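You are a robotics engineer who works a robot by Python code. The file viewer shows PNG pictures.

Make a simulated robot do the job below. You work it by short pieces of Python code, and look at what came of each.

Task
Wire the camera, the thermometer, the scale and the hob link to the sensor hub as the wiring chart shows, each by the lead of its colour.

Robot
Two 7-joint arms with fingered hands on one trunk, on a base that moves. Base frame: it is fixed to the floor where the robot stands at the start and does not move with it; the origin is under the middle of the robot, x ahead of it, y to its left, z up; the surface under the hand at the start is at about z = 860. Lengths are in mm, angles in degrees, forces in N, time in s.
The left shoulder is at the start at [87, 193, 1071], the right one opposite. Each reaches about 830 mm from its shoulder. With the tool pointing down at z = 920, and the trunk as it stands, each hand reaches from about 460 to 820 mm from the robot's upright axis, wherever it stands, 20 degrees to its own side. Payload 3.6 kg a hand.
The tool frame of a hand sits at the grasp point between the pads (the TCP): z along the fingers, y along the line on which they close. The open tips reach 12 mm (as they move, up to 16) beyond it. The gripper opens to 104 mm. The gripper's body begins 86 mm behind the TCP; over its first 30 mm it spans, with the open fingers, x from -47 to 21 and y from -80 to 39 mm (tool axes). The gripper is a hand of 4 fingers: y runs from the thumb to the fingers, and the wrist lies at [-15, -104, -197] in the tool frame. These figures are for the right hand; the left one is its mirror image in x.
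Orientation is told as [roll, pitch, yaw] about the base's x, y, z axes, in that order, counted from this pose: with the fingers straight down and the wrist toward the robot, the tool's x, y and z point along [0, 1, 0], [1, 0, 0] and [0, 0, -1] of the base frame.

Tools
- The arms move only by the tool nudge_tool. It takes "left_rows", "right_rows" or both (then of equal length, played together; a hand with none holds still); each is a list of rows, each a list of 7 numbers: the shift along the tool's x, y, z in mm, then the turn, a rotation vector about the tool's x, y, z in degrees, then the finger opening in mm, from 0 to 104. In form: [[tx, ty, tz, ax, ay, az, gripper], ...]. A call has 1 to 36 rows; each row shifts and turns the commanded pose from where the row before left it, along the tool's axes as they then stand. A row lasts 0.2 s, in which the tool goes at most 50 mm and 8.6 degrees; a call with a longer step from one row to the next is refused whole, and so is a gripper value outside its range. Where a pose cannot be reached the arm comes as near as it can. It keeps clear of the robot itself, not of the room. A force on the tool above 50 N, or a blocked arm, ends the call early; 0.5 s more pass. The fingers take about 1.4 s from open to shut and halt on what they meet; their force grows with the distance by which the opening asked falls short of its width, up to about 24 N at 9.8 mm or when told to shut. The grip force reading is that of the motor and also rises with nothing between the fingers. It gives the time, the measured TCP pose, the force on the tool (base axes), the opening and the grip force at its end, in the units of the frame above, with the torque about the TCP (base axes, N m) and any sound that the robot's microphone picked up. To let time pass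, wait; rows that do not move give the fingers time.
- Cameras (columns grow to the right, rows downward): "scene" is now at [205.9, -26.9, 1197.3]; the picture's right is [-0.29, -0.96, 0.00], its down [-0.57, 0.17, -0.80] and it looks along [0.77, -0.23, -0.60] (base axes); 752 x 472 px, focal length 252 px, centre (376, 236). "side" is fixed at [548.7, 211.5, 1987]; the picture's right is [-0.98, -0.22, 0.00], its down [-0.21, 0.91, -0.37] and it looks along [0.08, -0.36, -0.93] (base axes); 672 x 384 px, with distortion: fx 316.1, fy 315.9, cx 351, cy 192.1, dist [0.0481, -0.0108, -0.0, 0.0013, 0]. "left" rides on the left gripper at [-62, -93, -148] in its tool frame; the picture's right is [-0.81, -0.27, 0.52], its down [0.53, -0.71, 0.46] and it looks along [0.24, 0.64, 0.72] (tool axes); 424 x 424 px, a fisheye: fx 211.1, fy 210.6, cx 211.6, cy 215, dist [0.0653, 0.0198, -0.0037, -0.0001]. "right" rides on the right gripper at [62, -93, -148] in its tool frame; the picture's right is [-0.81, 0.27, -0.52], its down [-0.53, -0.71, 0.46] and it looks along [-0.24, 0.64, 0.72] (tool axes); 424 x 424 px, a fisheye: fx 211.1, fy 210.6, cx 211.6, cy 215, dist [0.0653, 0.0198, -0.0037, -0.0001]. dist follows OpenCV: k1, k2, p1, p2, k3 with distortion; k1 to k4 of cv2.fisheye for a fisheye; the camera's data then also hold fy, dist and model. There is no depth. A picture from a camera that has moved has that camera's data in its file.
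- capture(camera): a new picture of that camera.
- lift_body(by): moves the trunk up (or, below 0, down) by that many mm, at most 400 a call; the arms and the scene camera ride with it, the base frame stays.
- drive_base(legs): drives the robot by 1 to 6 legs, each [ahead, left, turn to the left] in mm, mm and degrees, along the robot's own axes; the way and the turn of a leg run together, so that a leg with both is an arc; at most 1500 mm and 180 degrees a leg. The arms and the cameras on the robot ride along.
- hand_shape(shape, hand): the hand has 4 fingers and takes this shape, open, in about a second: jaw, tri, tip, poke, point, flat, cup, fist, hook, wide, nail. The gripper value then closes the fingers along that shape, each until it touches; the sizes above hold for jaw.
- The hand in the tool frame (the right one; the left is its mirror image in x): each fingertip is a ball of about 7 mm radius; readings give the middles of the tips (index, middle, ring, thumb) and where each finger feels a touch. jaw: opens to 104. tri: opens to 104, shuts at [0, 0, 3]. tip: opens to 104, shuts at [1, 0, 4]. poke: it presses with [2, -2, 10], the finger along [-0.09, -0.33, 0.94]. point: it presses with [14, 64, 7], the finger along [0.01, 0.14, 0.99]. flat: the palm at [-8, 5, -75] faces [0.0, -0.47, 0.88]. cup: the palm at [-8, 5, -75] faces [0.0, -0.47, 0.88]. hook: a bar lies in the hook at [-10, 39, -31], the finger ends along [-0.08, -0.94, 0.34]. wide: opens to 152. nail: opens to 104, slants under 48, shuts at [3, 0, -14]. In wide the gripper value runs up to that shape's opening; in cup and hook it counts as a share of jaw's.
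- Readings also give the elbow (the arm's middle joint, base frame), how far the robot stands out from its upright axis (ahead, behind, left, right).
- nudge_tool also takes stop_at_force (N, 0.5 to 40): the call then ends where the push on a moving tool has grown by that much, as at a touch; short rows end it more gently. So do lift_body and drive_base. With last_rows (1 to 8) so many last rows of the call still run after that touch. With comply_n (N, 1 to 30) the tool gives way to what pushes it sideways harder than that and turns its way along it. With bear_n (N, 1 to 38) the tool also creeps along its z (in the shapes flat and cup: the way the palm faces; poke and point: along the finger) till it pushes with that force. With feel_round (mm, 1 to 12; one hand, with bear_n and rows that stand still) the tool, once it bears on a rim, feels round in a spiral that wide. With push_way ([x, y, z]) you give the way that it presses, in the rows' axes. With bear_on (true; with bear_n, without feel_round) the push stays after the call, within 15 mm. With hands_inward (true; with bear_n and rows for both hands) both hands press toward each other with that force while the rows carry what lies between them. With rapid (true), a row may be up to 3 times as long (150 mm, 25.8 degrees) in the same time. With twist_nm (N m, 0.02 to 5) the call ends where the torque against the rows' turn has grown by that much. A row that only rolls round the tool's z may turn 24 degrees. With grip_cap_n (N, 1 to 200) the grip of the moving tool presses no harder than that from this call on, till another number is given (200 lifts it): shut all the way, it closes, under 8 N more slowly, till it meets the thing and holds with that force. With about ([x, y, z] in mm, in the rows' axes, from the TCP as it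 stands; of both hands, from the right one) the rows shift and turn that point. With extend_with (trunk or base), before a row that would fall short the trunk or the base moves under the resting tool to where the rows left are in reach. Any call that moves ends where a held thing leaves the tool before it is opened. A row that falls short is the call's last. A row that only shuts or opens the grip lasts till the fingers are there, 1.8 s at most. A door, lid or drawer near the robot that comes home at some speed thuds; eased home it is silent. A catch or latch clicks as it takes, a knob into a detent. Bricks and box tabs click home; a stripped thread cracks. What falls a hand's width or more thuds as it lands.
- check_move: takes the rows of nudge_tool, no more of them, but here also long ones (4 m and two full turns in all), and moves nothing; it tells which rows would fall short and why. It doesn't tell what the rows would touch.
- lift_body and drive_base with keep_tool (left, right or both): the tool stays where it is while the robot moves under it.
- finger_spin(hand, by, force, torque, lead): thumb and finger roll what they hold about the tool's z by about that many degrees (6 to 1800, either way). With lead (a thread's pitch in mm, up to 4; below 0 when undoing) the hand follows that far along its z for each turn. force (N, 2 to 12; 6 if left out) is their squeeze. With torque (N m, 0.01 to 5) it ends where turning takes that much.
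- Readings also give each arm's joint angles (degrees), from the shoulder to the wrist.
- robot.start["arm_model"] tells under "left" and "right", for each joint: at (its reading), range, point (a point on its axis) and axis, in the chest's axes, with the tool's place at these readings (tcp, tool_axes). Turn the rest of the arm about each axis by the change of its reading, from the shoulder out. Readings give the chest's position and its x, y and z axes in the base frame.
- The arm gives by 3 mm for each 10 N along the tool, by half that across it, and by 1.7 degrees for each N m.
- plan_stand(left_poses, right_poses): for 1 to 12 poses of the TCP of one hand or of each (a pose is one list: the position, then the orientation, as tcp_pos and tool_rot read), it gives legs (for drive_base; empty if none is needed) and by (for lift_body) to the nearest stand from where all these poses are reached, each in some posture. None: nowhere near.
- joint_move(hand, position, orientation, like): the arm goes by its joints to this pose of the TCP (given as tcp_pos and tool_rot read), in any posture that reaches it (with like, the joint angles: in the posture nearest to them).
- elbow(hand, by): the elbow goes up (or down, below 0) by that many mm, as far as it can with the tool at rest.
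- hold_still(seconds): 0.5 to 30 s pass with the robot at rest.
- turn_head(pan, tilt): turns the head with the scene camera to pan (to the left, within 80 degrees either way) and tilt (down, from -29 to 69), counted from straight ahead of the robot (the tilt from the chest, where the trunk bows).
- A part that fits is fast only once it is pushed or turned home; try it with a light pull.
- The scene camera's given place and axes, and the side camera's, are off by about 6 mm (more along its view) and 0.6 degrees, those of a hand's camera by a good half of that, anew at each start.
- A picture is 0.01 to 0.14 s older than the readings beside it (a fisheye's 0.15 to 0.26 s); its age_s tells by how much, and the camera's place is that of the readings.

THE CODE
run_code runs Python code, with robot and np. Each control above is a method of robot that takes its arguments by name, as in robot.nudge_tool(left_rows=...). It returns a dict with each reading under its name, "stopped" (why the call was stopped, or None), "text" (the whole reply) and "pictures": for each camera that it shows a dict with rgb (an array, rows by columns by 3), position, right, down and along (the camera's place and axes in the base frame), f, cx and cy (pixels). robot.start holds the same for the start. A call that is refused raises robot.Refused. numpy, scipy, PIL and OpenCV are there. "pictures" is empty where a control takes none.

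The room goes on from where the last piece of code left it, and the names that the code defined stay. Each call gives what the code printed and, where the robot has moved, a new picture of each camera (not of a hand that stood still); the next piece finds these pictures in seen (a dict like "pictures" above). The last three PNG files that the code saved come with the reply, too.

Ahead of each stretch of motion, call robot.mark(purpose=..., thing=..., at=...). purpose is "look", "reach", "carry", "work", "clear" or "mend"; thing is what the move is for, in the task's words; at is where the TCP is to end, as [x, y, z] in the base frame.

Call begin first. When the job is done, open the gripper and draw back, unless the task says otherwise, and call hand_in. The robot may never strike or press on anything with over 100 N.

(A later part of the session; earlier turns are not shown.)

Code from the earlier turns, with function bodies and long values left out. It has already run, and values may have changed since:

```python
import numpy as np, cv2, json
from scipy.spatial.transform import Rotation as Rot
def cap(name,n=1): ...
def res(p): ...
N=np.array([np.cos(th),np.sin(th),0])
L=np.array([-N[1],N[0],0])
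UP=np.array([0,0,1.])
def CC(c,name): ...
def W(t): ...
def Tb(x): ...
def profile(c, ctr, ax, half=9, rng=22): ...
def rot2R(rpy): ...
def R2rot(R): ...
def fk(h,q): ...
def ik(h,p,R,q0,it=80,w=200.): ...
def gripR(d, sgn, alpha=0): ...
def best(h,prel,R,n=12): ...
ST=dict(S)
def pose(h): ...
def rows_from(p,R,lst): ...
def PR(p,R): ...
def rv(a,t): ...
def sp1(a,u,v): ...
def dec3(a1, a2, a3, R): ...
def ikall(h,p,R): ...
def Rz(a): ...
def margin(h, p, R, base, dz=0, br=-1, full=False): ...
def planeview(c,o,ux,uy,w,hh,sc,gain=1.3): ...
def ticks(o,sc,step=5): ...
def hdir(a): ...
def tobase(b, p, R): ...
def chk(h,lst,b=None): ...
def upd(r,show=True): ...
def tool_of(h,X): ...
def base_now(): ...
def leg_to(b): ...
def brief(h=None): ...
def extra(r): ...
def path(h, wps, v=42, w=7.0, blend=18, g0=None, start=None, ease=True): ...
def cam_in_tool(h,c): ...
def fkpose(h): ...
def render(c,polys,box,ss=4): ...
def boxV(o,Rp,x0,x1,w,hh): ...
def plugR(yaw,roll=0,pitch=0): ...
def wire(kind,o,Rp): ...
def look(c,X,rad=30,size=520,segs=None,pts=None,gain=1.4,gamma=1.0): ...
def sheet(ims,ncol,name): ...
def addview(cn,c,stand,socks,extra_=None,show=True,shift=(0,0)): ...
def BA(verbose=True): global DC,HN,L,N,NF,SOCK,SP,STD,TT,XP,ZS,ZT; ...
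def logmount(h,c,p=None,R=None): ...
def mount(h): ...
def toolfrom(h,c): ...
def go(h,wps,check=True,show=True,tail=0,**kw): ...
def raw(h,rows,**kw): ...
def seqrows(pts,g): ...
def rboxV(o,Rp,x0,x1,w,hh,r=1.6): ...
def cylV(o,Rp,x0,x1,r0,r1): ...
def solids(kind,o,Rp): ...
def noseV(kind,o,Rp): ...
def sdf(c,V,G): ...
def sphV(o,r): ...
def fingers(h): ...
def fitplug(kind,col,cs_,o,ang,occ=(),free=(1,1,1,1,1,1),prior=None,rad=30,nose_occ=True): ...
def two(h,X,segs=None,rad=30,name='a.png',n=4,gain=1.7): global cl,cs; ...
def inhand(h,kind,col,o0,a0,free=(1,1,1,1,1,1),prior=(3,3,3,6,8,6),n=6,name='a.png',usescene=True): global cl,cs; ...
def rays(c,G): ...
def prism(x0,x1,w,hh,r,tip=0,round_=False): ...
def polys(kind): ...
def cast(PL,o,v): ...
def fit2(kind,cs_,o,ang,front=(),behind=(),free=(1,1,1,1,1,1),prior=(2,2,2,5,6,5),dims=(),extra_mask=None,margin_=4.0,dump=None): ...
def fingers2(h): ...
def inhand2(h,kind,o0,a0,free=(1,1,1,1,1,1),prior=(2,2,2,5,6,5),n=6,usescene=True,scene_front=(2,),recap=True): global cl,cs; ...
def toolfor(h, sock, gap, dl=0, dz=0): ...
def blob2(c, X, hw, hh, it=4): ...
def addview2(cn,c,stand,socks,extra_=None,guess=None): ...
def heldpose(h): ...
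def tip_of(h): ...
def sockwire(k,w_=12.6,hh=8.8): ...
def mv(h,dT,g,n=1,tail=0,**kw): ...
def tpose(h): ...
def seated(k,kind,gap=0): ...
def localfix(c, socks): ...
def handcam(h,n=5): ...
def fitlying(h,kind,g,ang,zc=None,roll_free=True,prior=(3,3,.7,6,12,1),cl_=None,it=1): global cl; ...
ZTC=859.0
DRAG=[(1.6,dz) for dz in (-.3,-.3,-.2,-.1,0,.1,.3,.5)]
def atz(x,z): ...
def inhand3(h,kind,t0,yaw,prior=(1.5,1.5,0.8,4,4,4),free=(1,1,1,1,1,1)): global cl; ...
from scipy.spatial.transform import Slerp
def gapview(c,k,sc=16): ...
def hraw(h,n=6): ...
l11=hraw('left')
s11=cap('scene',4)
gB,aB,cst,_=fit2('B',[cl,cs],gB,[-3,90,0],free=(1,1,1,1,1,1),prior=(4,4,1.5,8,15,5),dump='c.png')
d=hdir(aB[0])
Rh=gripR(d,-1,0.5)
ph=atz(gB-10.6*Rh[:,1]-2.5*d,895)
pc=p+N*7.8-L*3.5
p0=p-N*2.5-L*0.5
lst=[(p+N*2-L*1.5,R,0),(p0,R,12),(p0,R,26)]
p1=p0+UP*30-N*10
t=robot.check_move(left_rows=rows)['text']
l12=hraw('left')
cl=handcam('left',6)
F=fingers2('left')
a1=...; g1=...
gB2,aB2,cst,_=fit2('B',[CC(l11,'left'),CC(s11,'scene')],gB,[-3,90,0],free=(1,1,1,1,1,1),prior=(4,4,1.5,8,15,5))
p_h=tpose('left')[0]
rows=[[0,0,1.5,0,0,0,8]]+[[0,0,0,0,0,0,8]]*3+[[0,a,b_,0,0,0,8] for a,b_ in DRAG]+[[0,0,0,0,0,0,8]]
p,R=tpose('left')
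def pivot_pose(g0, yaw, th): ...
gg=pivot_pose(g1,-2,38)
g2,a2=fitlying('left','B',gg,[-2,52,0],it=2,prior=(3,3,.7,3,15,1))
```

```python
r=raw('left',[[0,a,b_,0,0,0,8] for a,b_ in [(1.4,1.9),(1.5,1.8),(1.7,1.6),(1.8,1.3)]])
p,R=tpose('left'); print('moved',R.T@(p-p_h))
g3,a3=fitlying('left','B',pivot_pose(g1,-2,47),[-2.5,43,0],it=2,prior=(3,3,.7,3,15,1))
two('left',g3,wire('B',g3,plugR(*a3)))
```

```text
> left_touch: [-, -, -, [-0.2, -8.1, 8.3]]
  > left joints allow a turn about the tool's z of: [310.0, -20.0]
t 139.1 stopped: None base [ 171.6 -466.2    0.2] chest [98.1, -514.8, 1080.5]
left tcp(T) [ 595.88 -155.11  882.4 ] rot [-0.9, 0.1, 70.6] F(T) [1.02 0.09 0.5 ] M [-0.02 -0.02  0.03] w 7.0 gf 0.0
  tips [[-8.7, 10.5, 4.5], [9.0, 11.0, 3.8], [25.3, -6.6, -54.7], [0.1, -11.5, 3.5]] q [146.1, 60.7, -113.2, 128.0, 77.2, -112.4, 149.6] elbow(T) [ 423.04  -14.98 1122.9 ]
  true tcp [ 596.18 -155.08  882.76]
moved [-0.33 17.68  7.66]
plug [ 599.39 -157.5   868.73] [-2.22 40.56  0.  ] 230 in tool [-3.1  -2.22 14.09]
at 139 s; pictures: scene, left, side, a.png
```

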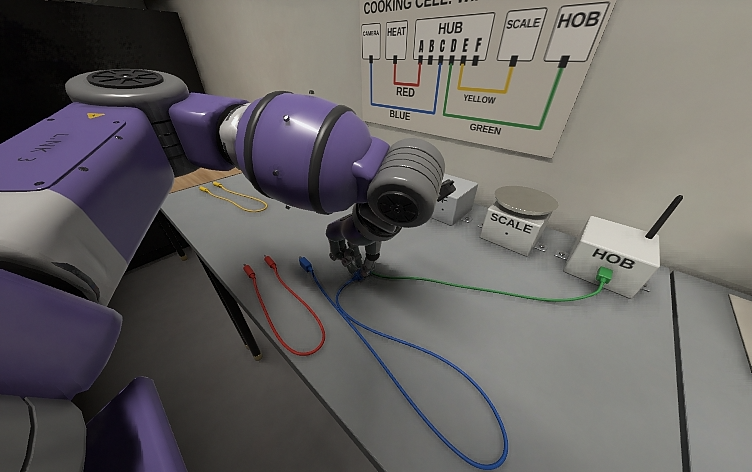

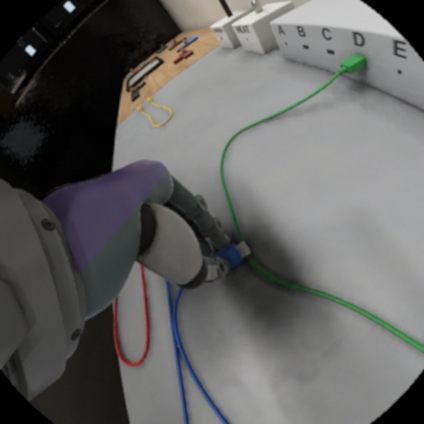

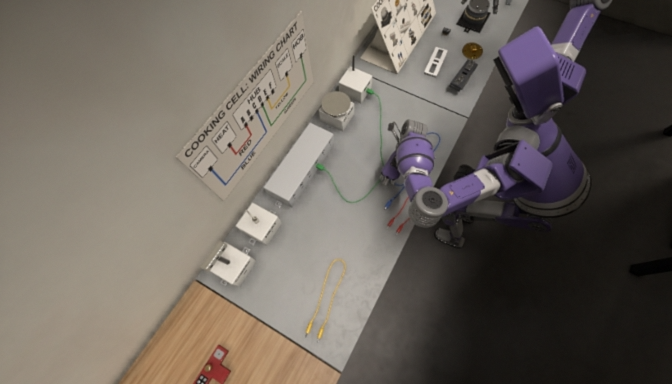

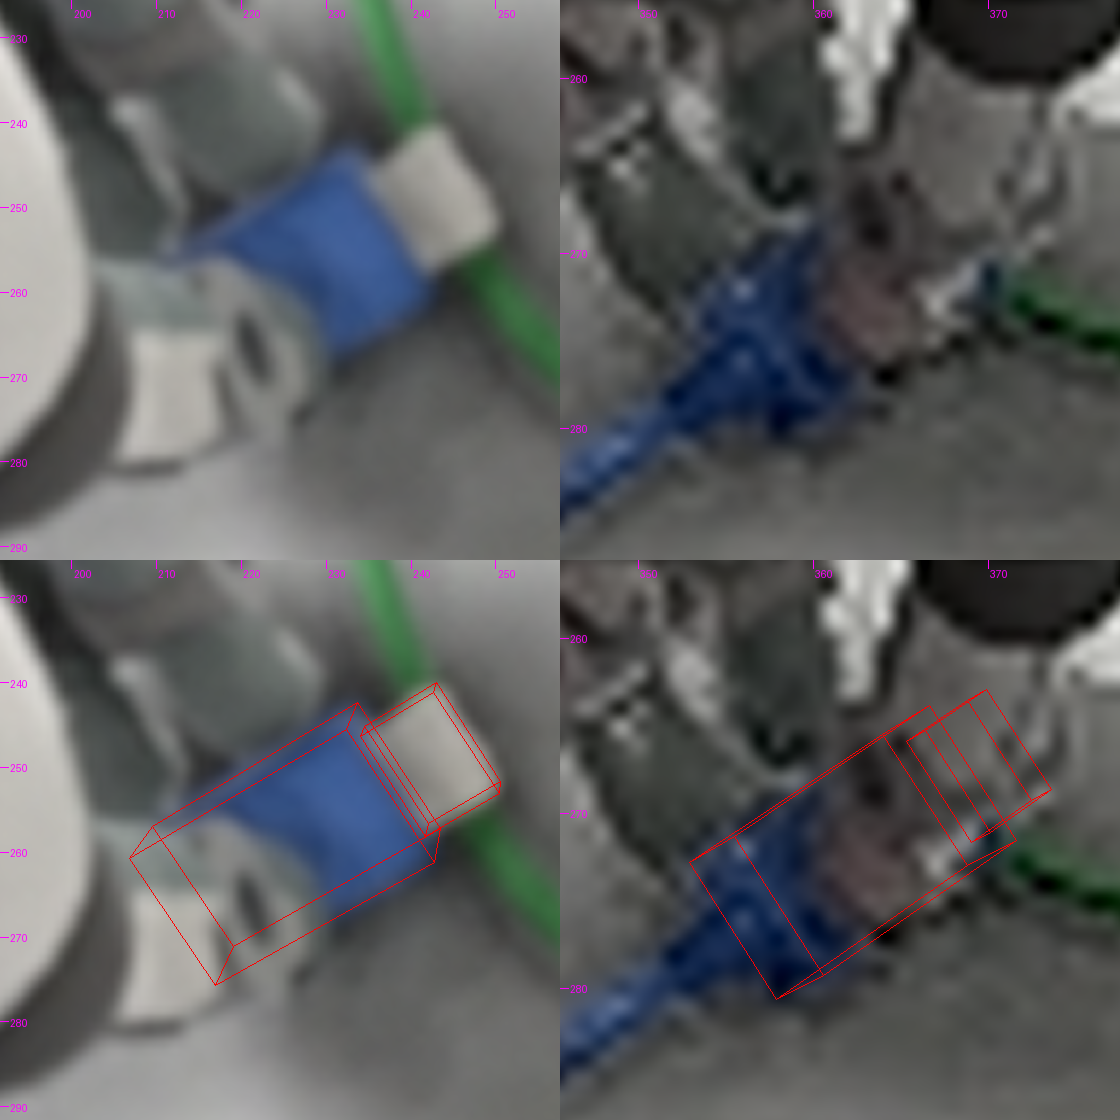

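```python
r=raw('left',[[0,1.2,-0.1,0,0,0,8]]*9,bear_n=3.2)
p,R=tpose('left'); print('moved',R.T@(p-p_h))
g4,a4=fitlying('left','B',pivot_pose(g1,-2,88),[-2.5,2,0],it=2,prior=(3,3,.7,3,15,1))
two('left',g4,wire('B',g4,plugR(*a4)))
```

```text
> left_touch: [-, -, -, [2.0, -15.0, 11.6]]
  > left joints allow a turn about the tool's z of: [300.0, -30.0]
t 141.4 stopped: None base [ 171.6 -466.2    0.2] chest [97.9, -515.0, 1080.5]
left tcp(T) [ 596.6  -145.61  882.7 ] rot [-1.0, 0.3, 70.5] F(T) [ 0.2  -1.71  3.3 ] M [-0.07 -0.01  0.02] w 6.7 gf 0.2
  tips [[-8.7, 10.5, 4.5], [9.4, 11.9, 3.9], [25.3, -6.6, -54.7], [-0.5, -13.4, 4.1]] q [146.3, 62.7, -113.3, 127.8, 75.8, -112.2, 147.4] elbow(T) [ 415.99   -8.11 1119.7 ]
  true tcp [ 596.32 -145.08  881.61]
moved [ 0.08 27.71  8.69]
plug [ 599.88 -152.5   865.01] [-3.54 -1.51  0.  ] 230 in tool [-3.64 -7.14 16.71]
at 142 s; pictures: scene, left, side, a.png
```

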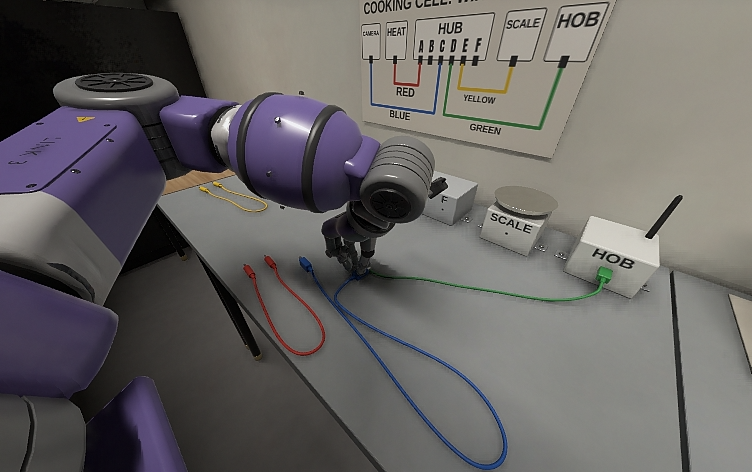

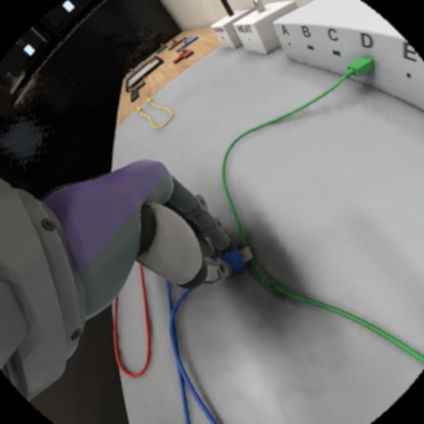

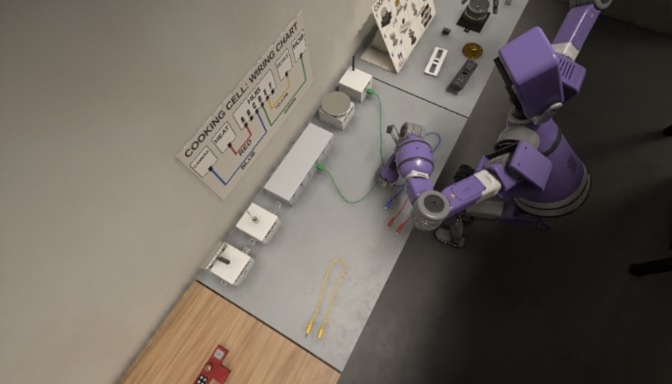

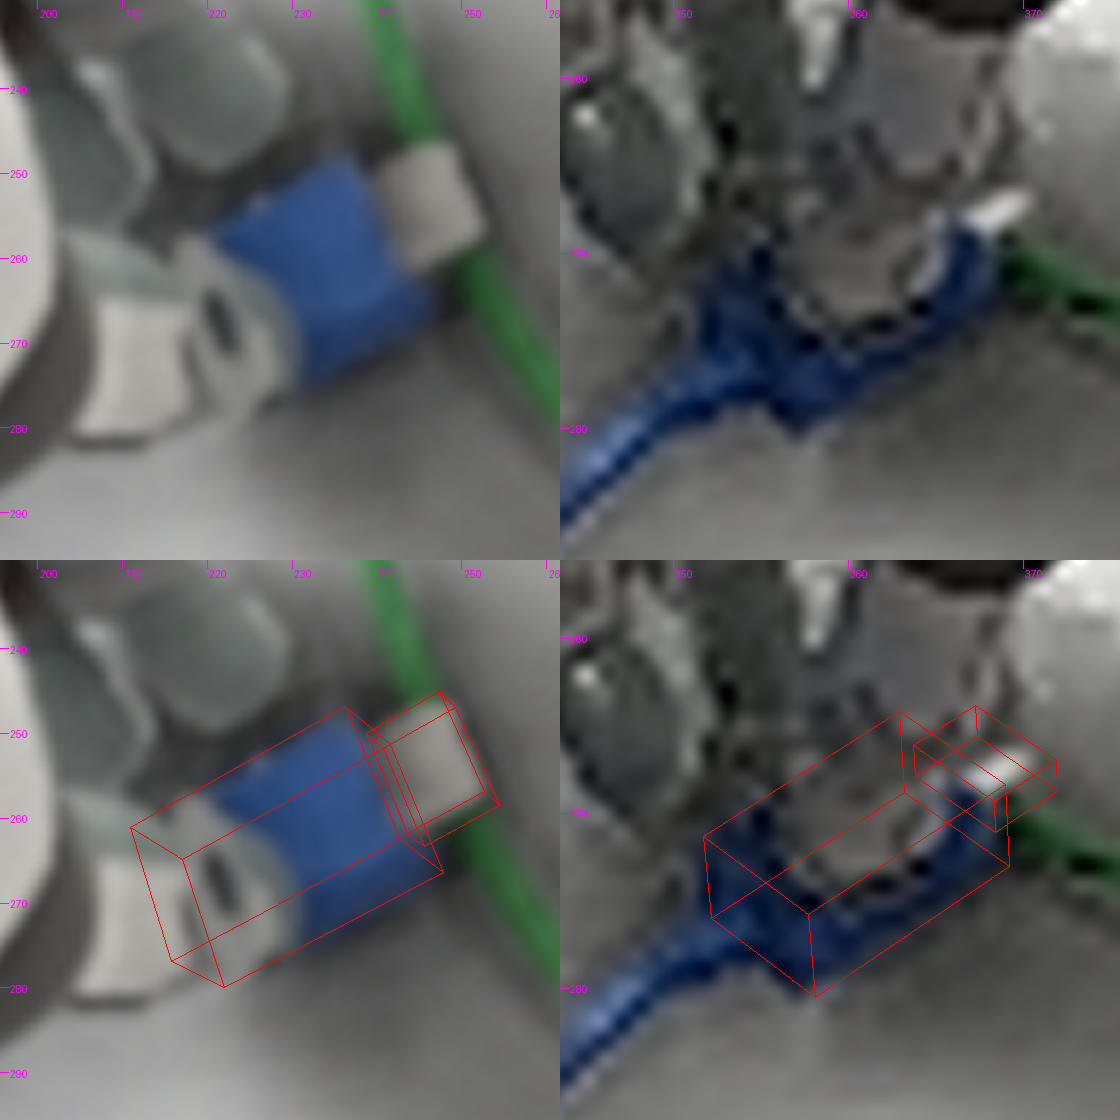

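```python
r=raw('left',[[0,-0.6,-1.2,0,0,0,8],[0,-0.6,-1.6,0,0,0,8]])
p,R=tpose('left'); print('moved',R.T@(p-p_h))
g5,a5=fitlying('left','B',g4,[-3,3,0],it=2,prior=(3,3,.7,3,15,1))
two('left',g5,wire('B',g5,plugR(*a5)))
```

```text
> left joints allow a turn about the tool's z of: [300.0, -30.0]
t 142.5 stopped: None base [ 171.6 -466.2    0.2] chest [98.2, -514.8, 1080.5]
left tcp(T) [ 596.3  -144.24  882.3 ] rot [-0.9, 0.2, 70.6] F(T) [ 0.25 -0.13  0.  ] M [0.   0.03 0.01] w 6.4 gf 0.1
  tips [[-8.7, 10.5, 4.5], [9.4, 11.9, 3.9], [25.3, -6.6, -54.7], [-0.5, -10.3, 3.3]] q [146.3, 62.6, -113.2, 127.8, 76.0, -112.5, 147.4] elbow(T) [ 414.51   -5.94 1119.3 ]
  true tcp [ 595.9  -144.48  882.77]
moved [ 0.48 28.27  7.59]
plug [ 599.4  -147.55  866.71] [-0.07 14.03  0.  ] 220 in tool [-3.4  -2.84 16.12]
at 143 s; pictures: scene, side, a.png
```

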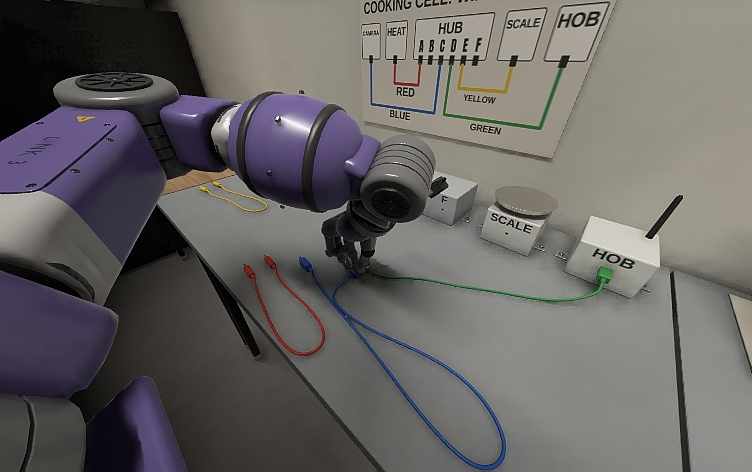

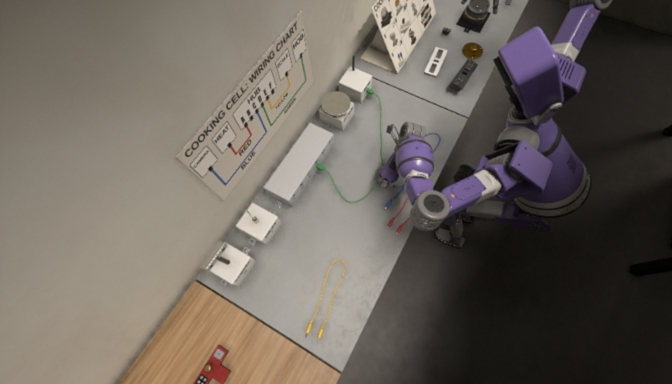

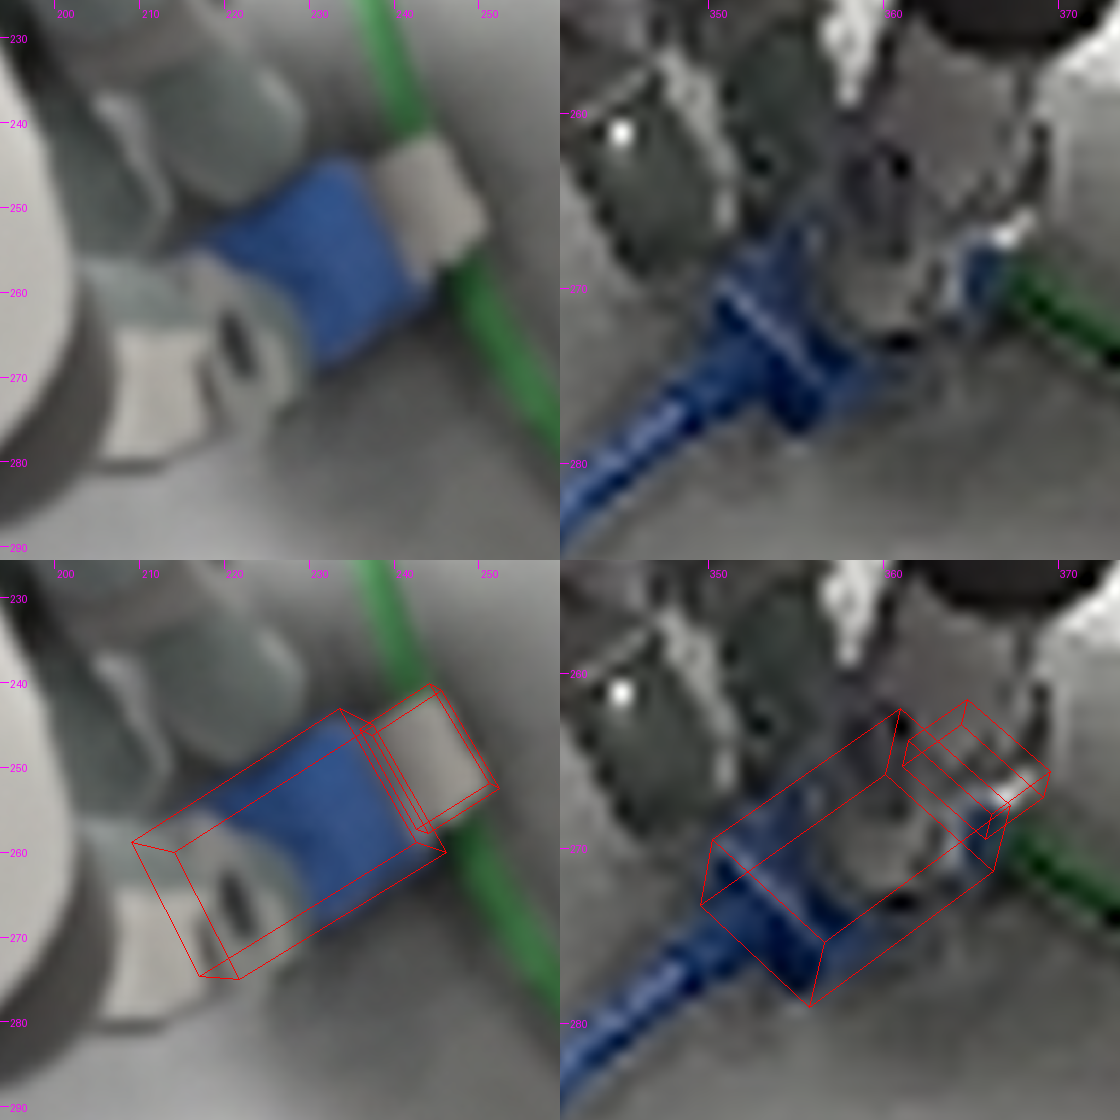

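```python
p,R=tpose('left')
robot.mark(purpose='reach',thing='blue lead, plug for the hub',at=[float(x) for x in atz(p-R[:,1]*1.8,871.5)])
steps=[(-0.7,1.4,9.6),(-0.6,1.6,11),(-0.5,1.8,12.2),(0,2.2,13),(0,2.2,13),(0,1.9,13)]
r=raw('left',[[0,a,b_,0,0,0,g_] for a,b_,g_ in steps])
p,R=tpose('left')
g6,a6=fitlying('left','B',g5,[-1,5,0],it=2,prior=(3,3,.7,3,15,1))
two('left',g6,wire('B',g6,plugR(*a6)))
```

```text
> left joints allow a turn about the tool's z of: [310.0, -30.0]
t 144.5 stopped: None base [ 171.6 -466.2    0.2] chest [98.1, -514.8, 1080.5]
left tcp(T) [ 595.99 -146.73  873.1 ] rot [-0.9, 0.2, 70.6] F(T) [ 0.06 -0.92  0.  ] M [0.01 0.01 0.  ] w 13.2 gf 0.1
  tips [[-9.0, 13.9, 4.2], [9.4, 13.0, 4.6], [25.3, -6.6, -54.7], [0.8, -15.7, 3.2]] q [144.8, 62.1, -113.6, 127.9, 74.9, -111.6, 148.6] elbow(T) [ 418.61   -7.12 1120.6 ]
  true tcp [ 596.03 -146.22  872.72]
plug [ 599.15 -145.97  867.02] [ 5.5  13.93  0.  ] 473 in tool [-3.01  0.43  5.75]
at 144 s; pictures: scene, left, side, a.png
```

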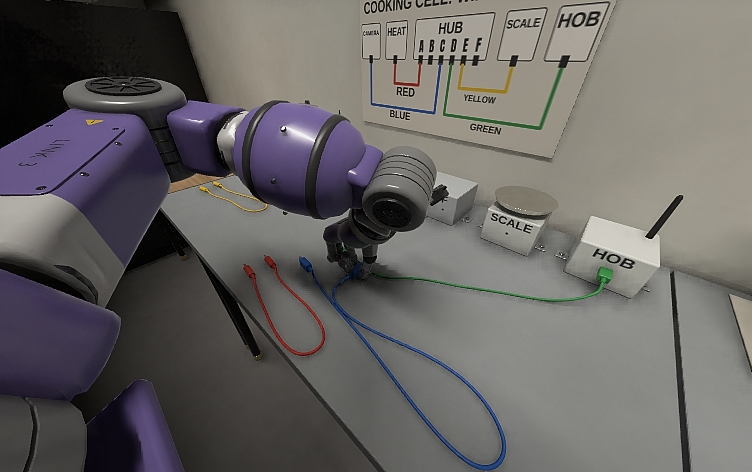

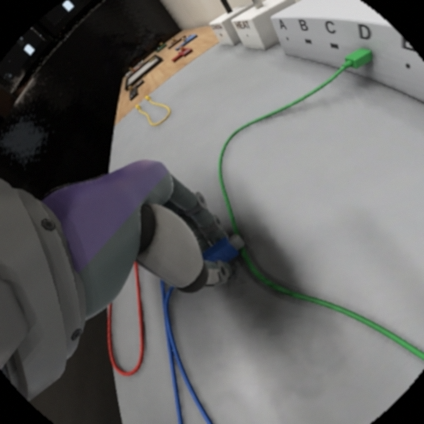

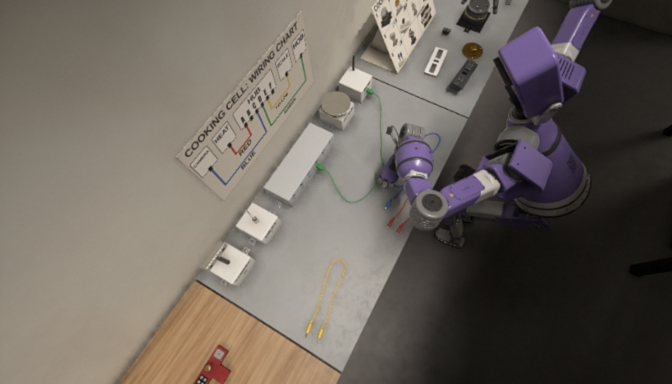

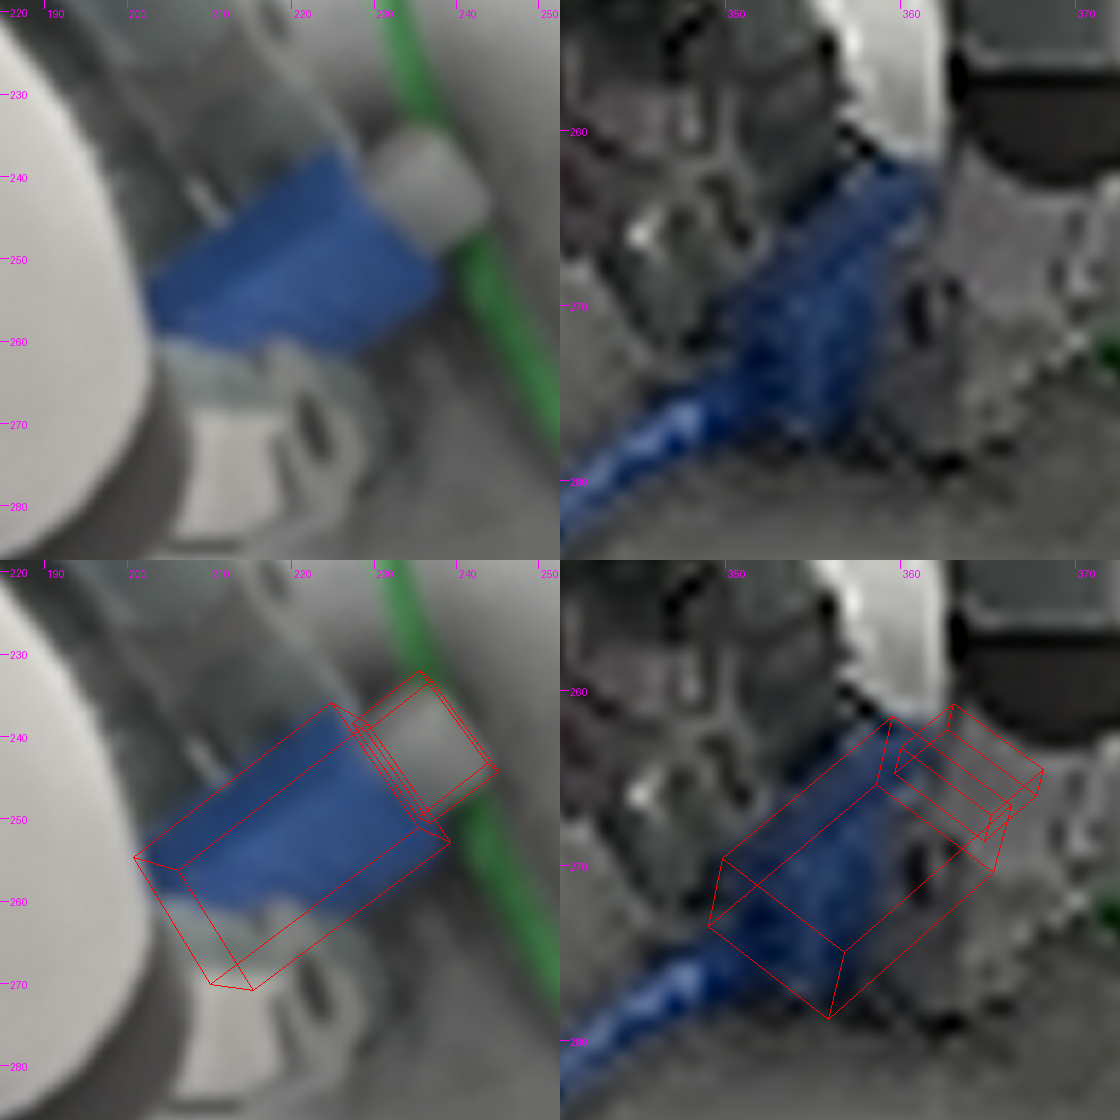

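```python
cl=handcam('left',8); cs=CC(cap('scene',6),'scene')
res=[]
for r0 in [20,45,65,90]:
    g_,a_=fitlying('left','B',g6,[0,r0,0],it=3,prior=(3,3,.7,5,15,1),cl_=cl); res.append((g_,a_))
ims=[]
for g_,a_ in res[1:]:
    ims+=[look(c,g6,size=450,rad=26,gain=1.9,gamma=0.8,segs=wire('B',g_,plugR(*a_))) for c in [cl,cs]]
ims+=[look(c,g6,size=450,rad=26,gain=1.9,gamma=0.8) for c in [cl,cs]]
sheet(ims,4,'a.png')
```

```text
plug [ 598.89 -145.55  866.41] [5.38 2.17 0.  ] 444 in tool [-2.72  0.83  6.35]
plug [ 600.28 -146.31  868.94] [ 2.07 60.62  0.  ] 436 in tool [-4.18  0.13  3.84]
plug [ 600.12 -146.2   868.84] [ 1.38 64.94  0.  ] 441 in tool [-4.02  0.24  3.94]
plug [ 600.01 -145.63  868.65] [ 0.65 70.15  0.  ] 454 in tool [-3.87  0.8   4.13]
at 144 s; pictures: a.png
```

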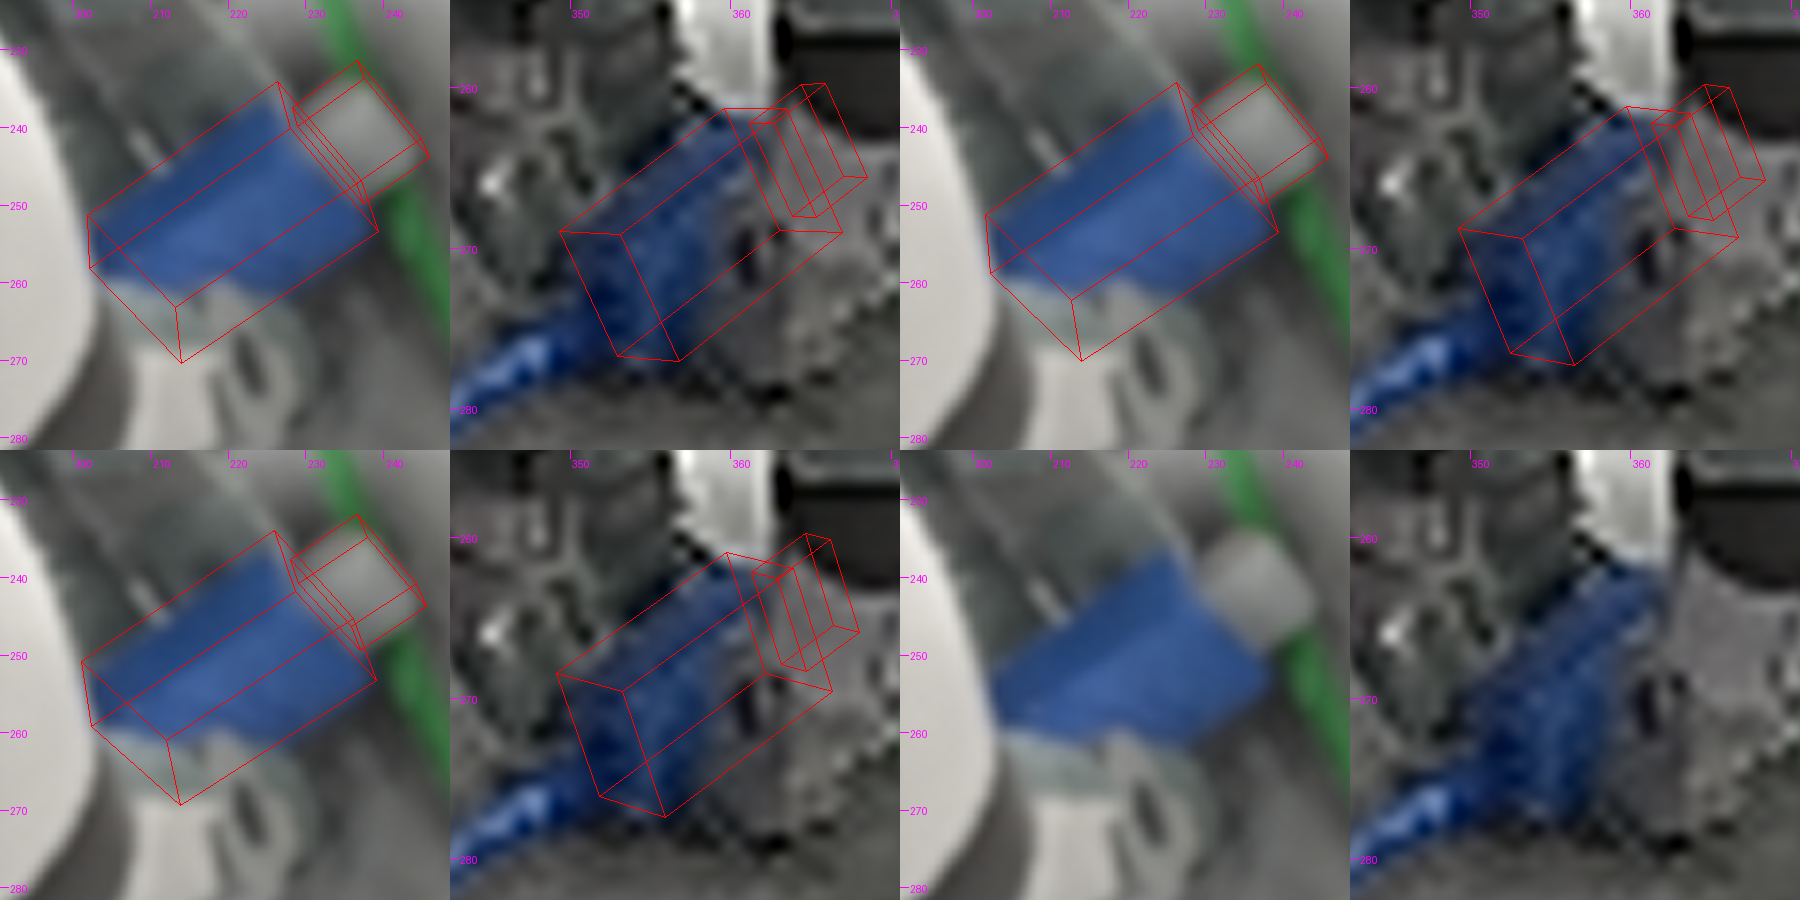

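```python
p,R=tpose('left')
Rx=lambda a:Rot.from_euler('x',a,degrees=True).as_matrix()
for rr in [0,-10,-14,-18,14]:
    R2=R@Rx(rr); f=np.array([0,13.5,4.2])
    L_=[]
    for Y,Z in [(-152,27),(-152,24),(-140,25),(-132,19),(-124,10)]:
        L_.append((W([596,Y,860+Z])-R2@f,R2))
    print(rr,[margin('left',a,b_,base_now()) for a,b_ in L_],chk('left',L_)[:200])
```

```text
0 [15, 15, 15, 15, 16] every row is in reach
-10 [10, 10, 10, 11, 12] every row is in reach
-14 [8, 8, 7, 8, 10] every row is in reach
-18 [5, 5, 6, 5, 7] every row is in reach
14 [17, 17, 18, 18, 18] every row is in reach
at 144 s; pictures: scene, side
```

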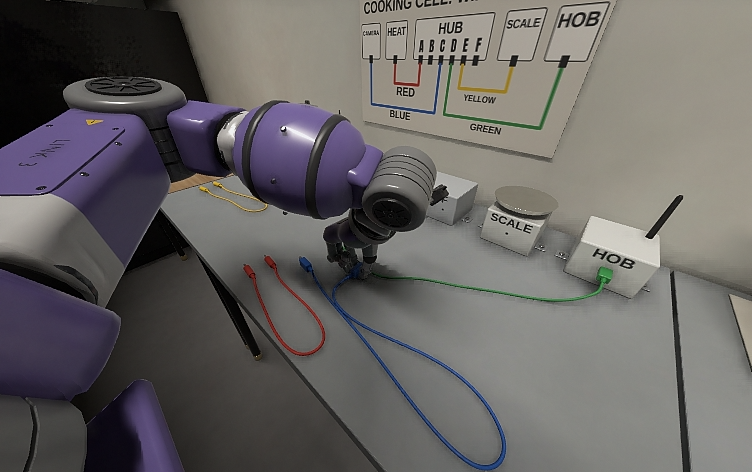

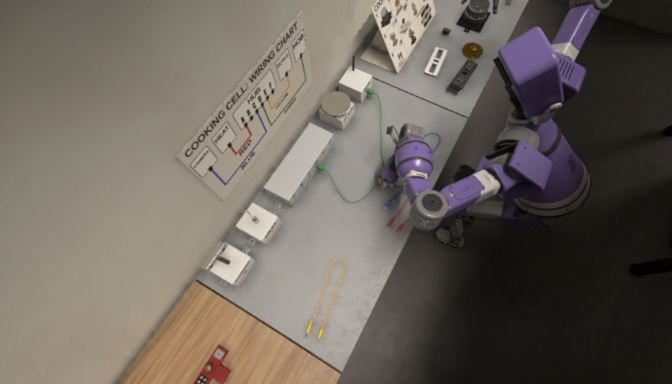

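```python
p,R=tpose('left'); FT=np.array([0,13.5,4.3])
f0=p+R@FT; print(Tb(f0))
d=hdir(0); Rr_=gripR(d,-1,-2)@Rx(-14)
robot.mark(purpose='mend',thing='roll the blue plug flat',at=[float(x) for x in W([596.5,-151,888.5])-Rr_@FT])
sl=Slerp([0,1],Rot.from_matrix(np.array([R,Rr_])))
lst=[]
for s_,Y,Z in [(0.15,0.3,5),(0.5,0.3,12),(0.85,-1.5,18),(1,-7,20.5),(1,-14,20.5),(1,-17.5,20)]:
    Rs=sl(s_).as_matrix(); lst.append((f0+L*Y+UP*Z+N*0.5*s_-Rs@FT,Rs,13))
rows=rows_from(p,R,lst); t=robot.check_move(left_rows=rows)['text']; print(t[:40])
if 'every row' in t:
    r=raw('left',rows); p,R=tpose('left'); print('fingers',[Tb(p+R@np.array(a)) for a in ST['left_fingertips']])
    cl=handcam('left',8); cs=CC(cap('scene',6),'scene'); F=fingers2('left')
    for r0 in [60,90]:
        g7,a7=fitlying('left','B',W([600,-149,868]),[0,r0,0],it=3,prior=(3,3,.7,4,15,1),cl_=cl)
    two('left',g7,wire('B',g7,plugR(*a7)))
```

```text
[ 596.78 -132.75  868.38]
every row is in reach
left fingertips at
  > left joints allow a turn about the tool's z of: [320.0, -20.0]
t 145.9 stopped: None base [ 171.6 -466.2    0.2] chest [97.7, -514.4, 1082.4]
left tcp(T) [ 597.73 -165.2   889.8 ] rot [1.9, -14.0, 73.1] F(T) [-0.07 -0.12  0.1 ] M [0.   0.02 0.02] w 13.1 gf 0.1
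  tips [[-9.0, 13.9, 4.2], [9.4, 13.0, 4.6], [25.3, -6.6, -54.7], [0.8, -15.7, 3.2]] q [151.9, 44.0, -126.2, 123.9, 83.9, -115.2, 160.6] elbow(T) [ 475.02  -70.46 1168.1 ]
  true tcp [ 597.65 -165.03  889.16]
fingers [array([ 606.59, -150.51,  888.15]), array([ 588.18, -151.32,  888.14]), array([ 574.06, -184.67,  941.44]), array([ 596.65, -179.49,  882.3 ])]
plug [ 600.22 -149.18  868.91] [ 3.   62.31  0.  ] 578 in tool [-3.26 10.51 23.38]
plug [ 599.65 -148.09  867.71] [ 6.04 82.81  0.  ] 585 in tool [-2.73 11.27 24.83]
at 146 s; pictures: scene, left, side, a.png
```

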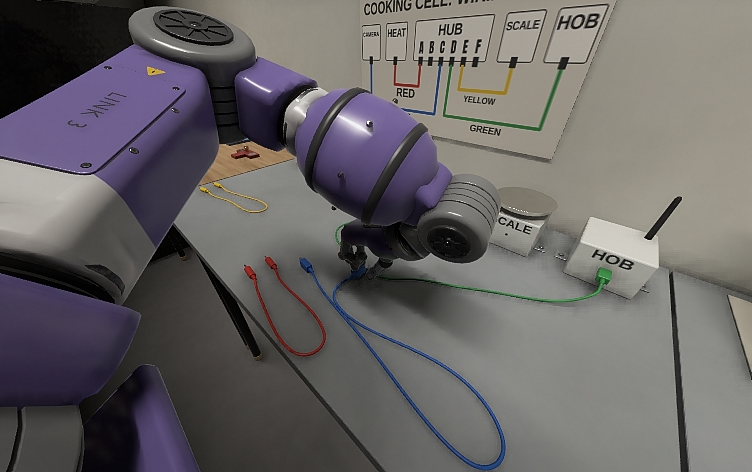

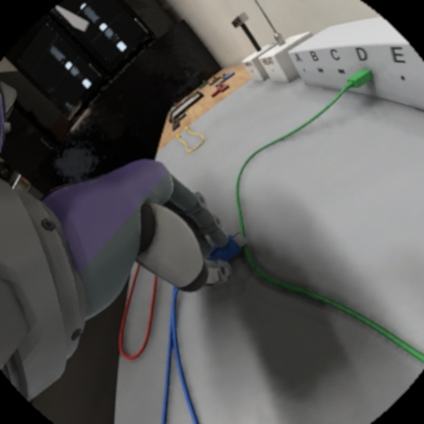

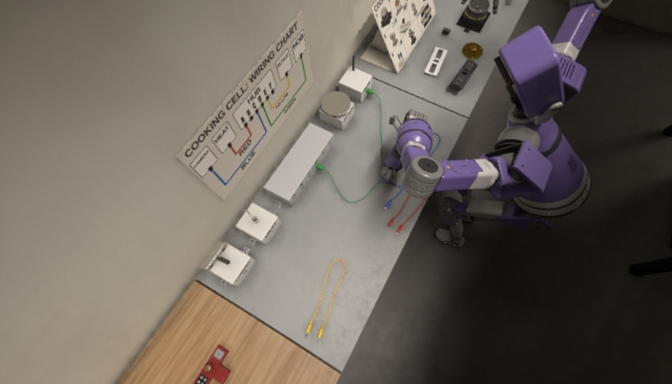

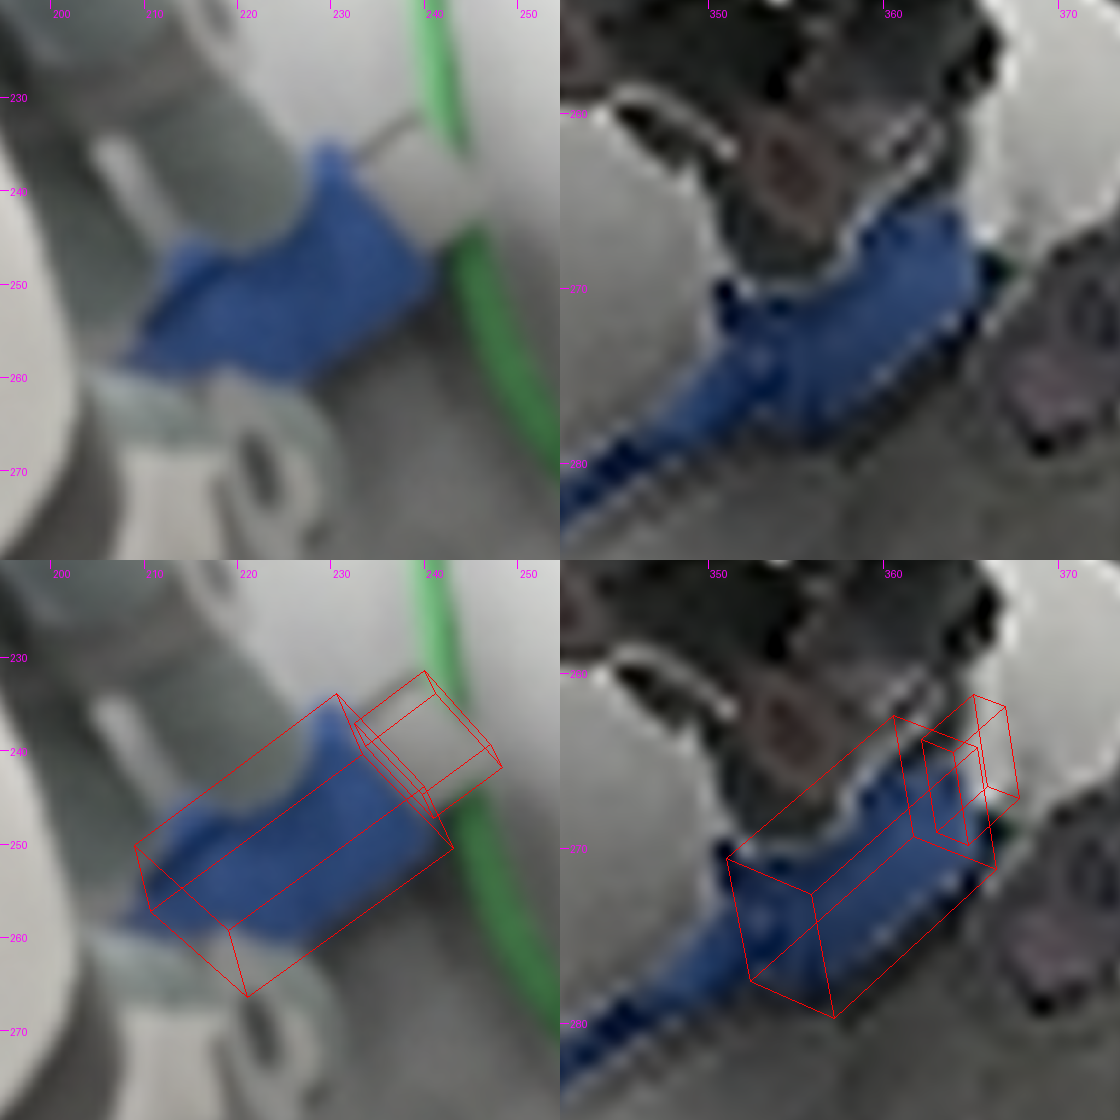

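```python
cs=CC(cap('scene',6),'scene'); cl=handcam('left',8); F=fingers2('left')
csf=localfix(cs,['SCALE']) 
for r0 in [50,65,80]:
    g8=W([600,-149,868.9]); a8=[2,r0,0]
    for i in range(2):
        g8,a8,cst,_=fit2('B',[cl,cs],g8,a8,front=[F,F],behind=[[],[]],free=(1,1,1,1,1,1),prior=(3,3,1,4,15,3),dump='b.png')
    print(Tb(g8),a8,cst)
Rp=plugR(*a8); print('corner centres',[Tb(g8+Rp@np.array([0,a,b_])) for a in(-6.4,6.4) for b_ in(-3.9,3.9)])
two('left',g8,wire('B',g8,plugR(*a8)))
```

```text
fix [-0.01  0.02  0.   -0.   -0.    0.  ] res 0.0005574206286382832
[ 599.23 -147.77  868.71] [ 4.22 57.31 -1.78] 575.8142882774063
[ 599.05 -147.2   868.7 ] [ 4.84 73.25 -2.13] 554.5582228051348
[ 599.26 -146.68  868.  ] [ 3.95 82.27 -0.46] 564.7943161411697
corner centres [array([ 599.  , -143.68,  861.14]), array([ 599.54, -151.39,  862.19]), array([ 598.98, -141.96,  873.82]), array([ 599.52, -149.67,  874.87])]
at 146 s; pictures: b.png, a.png
```

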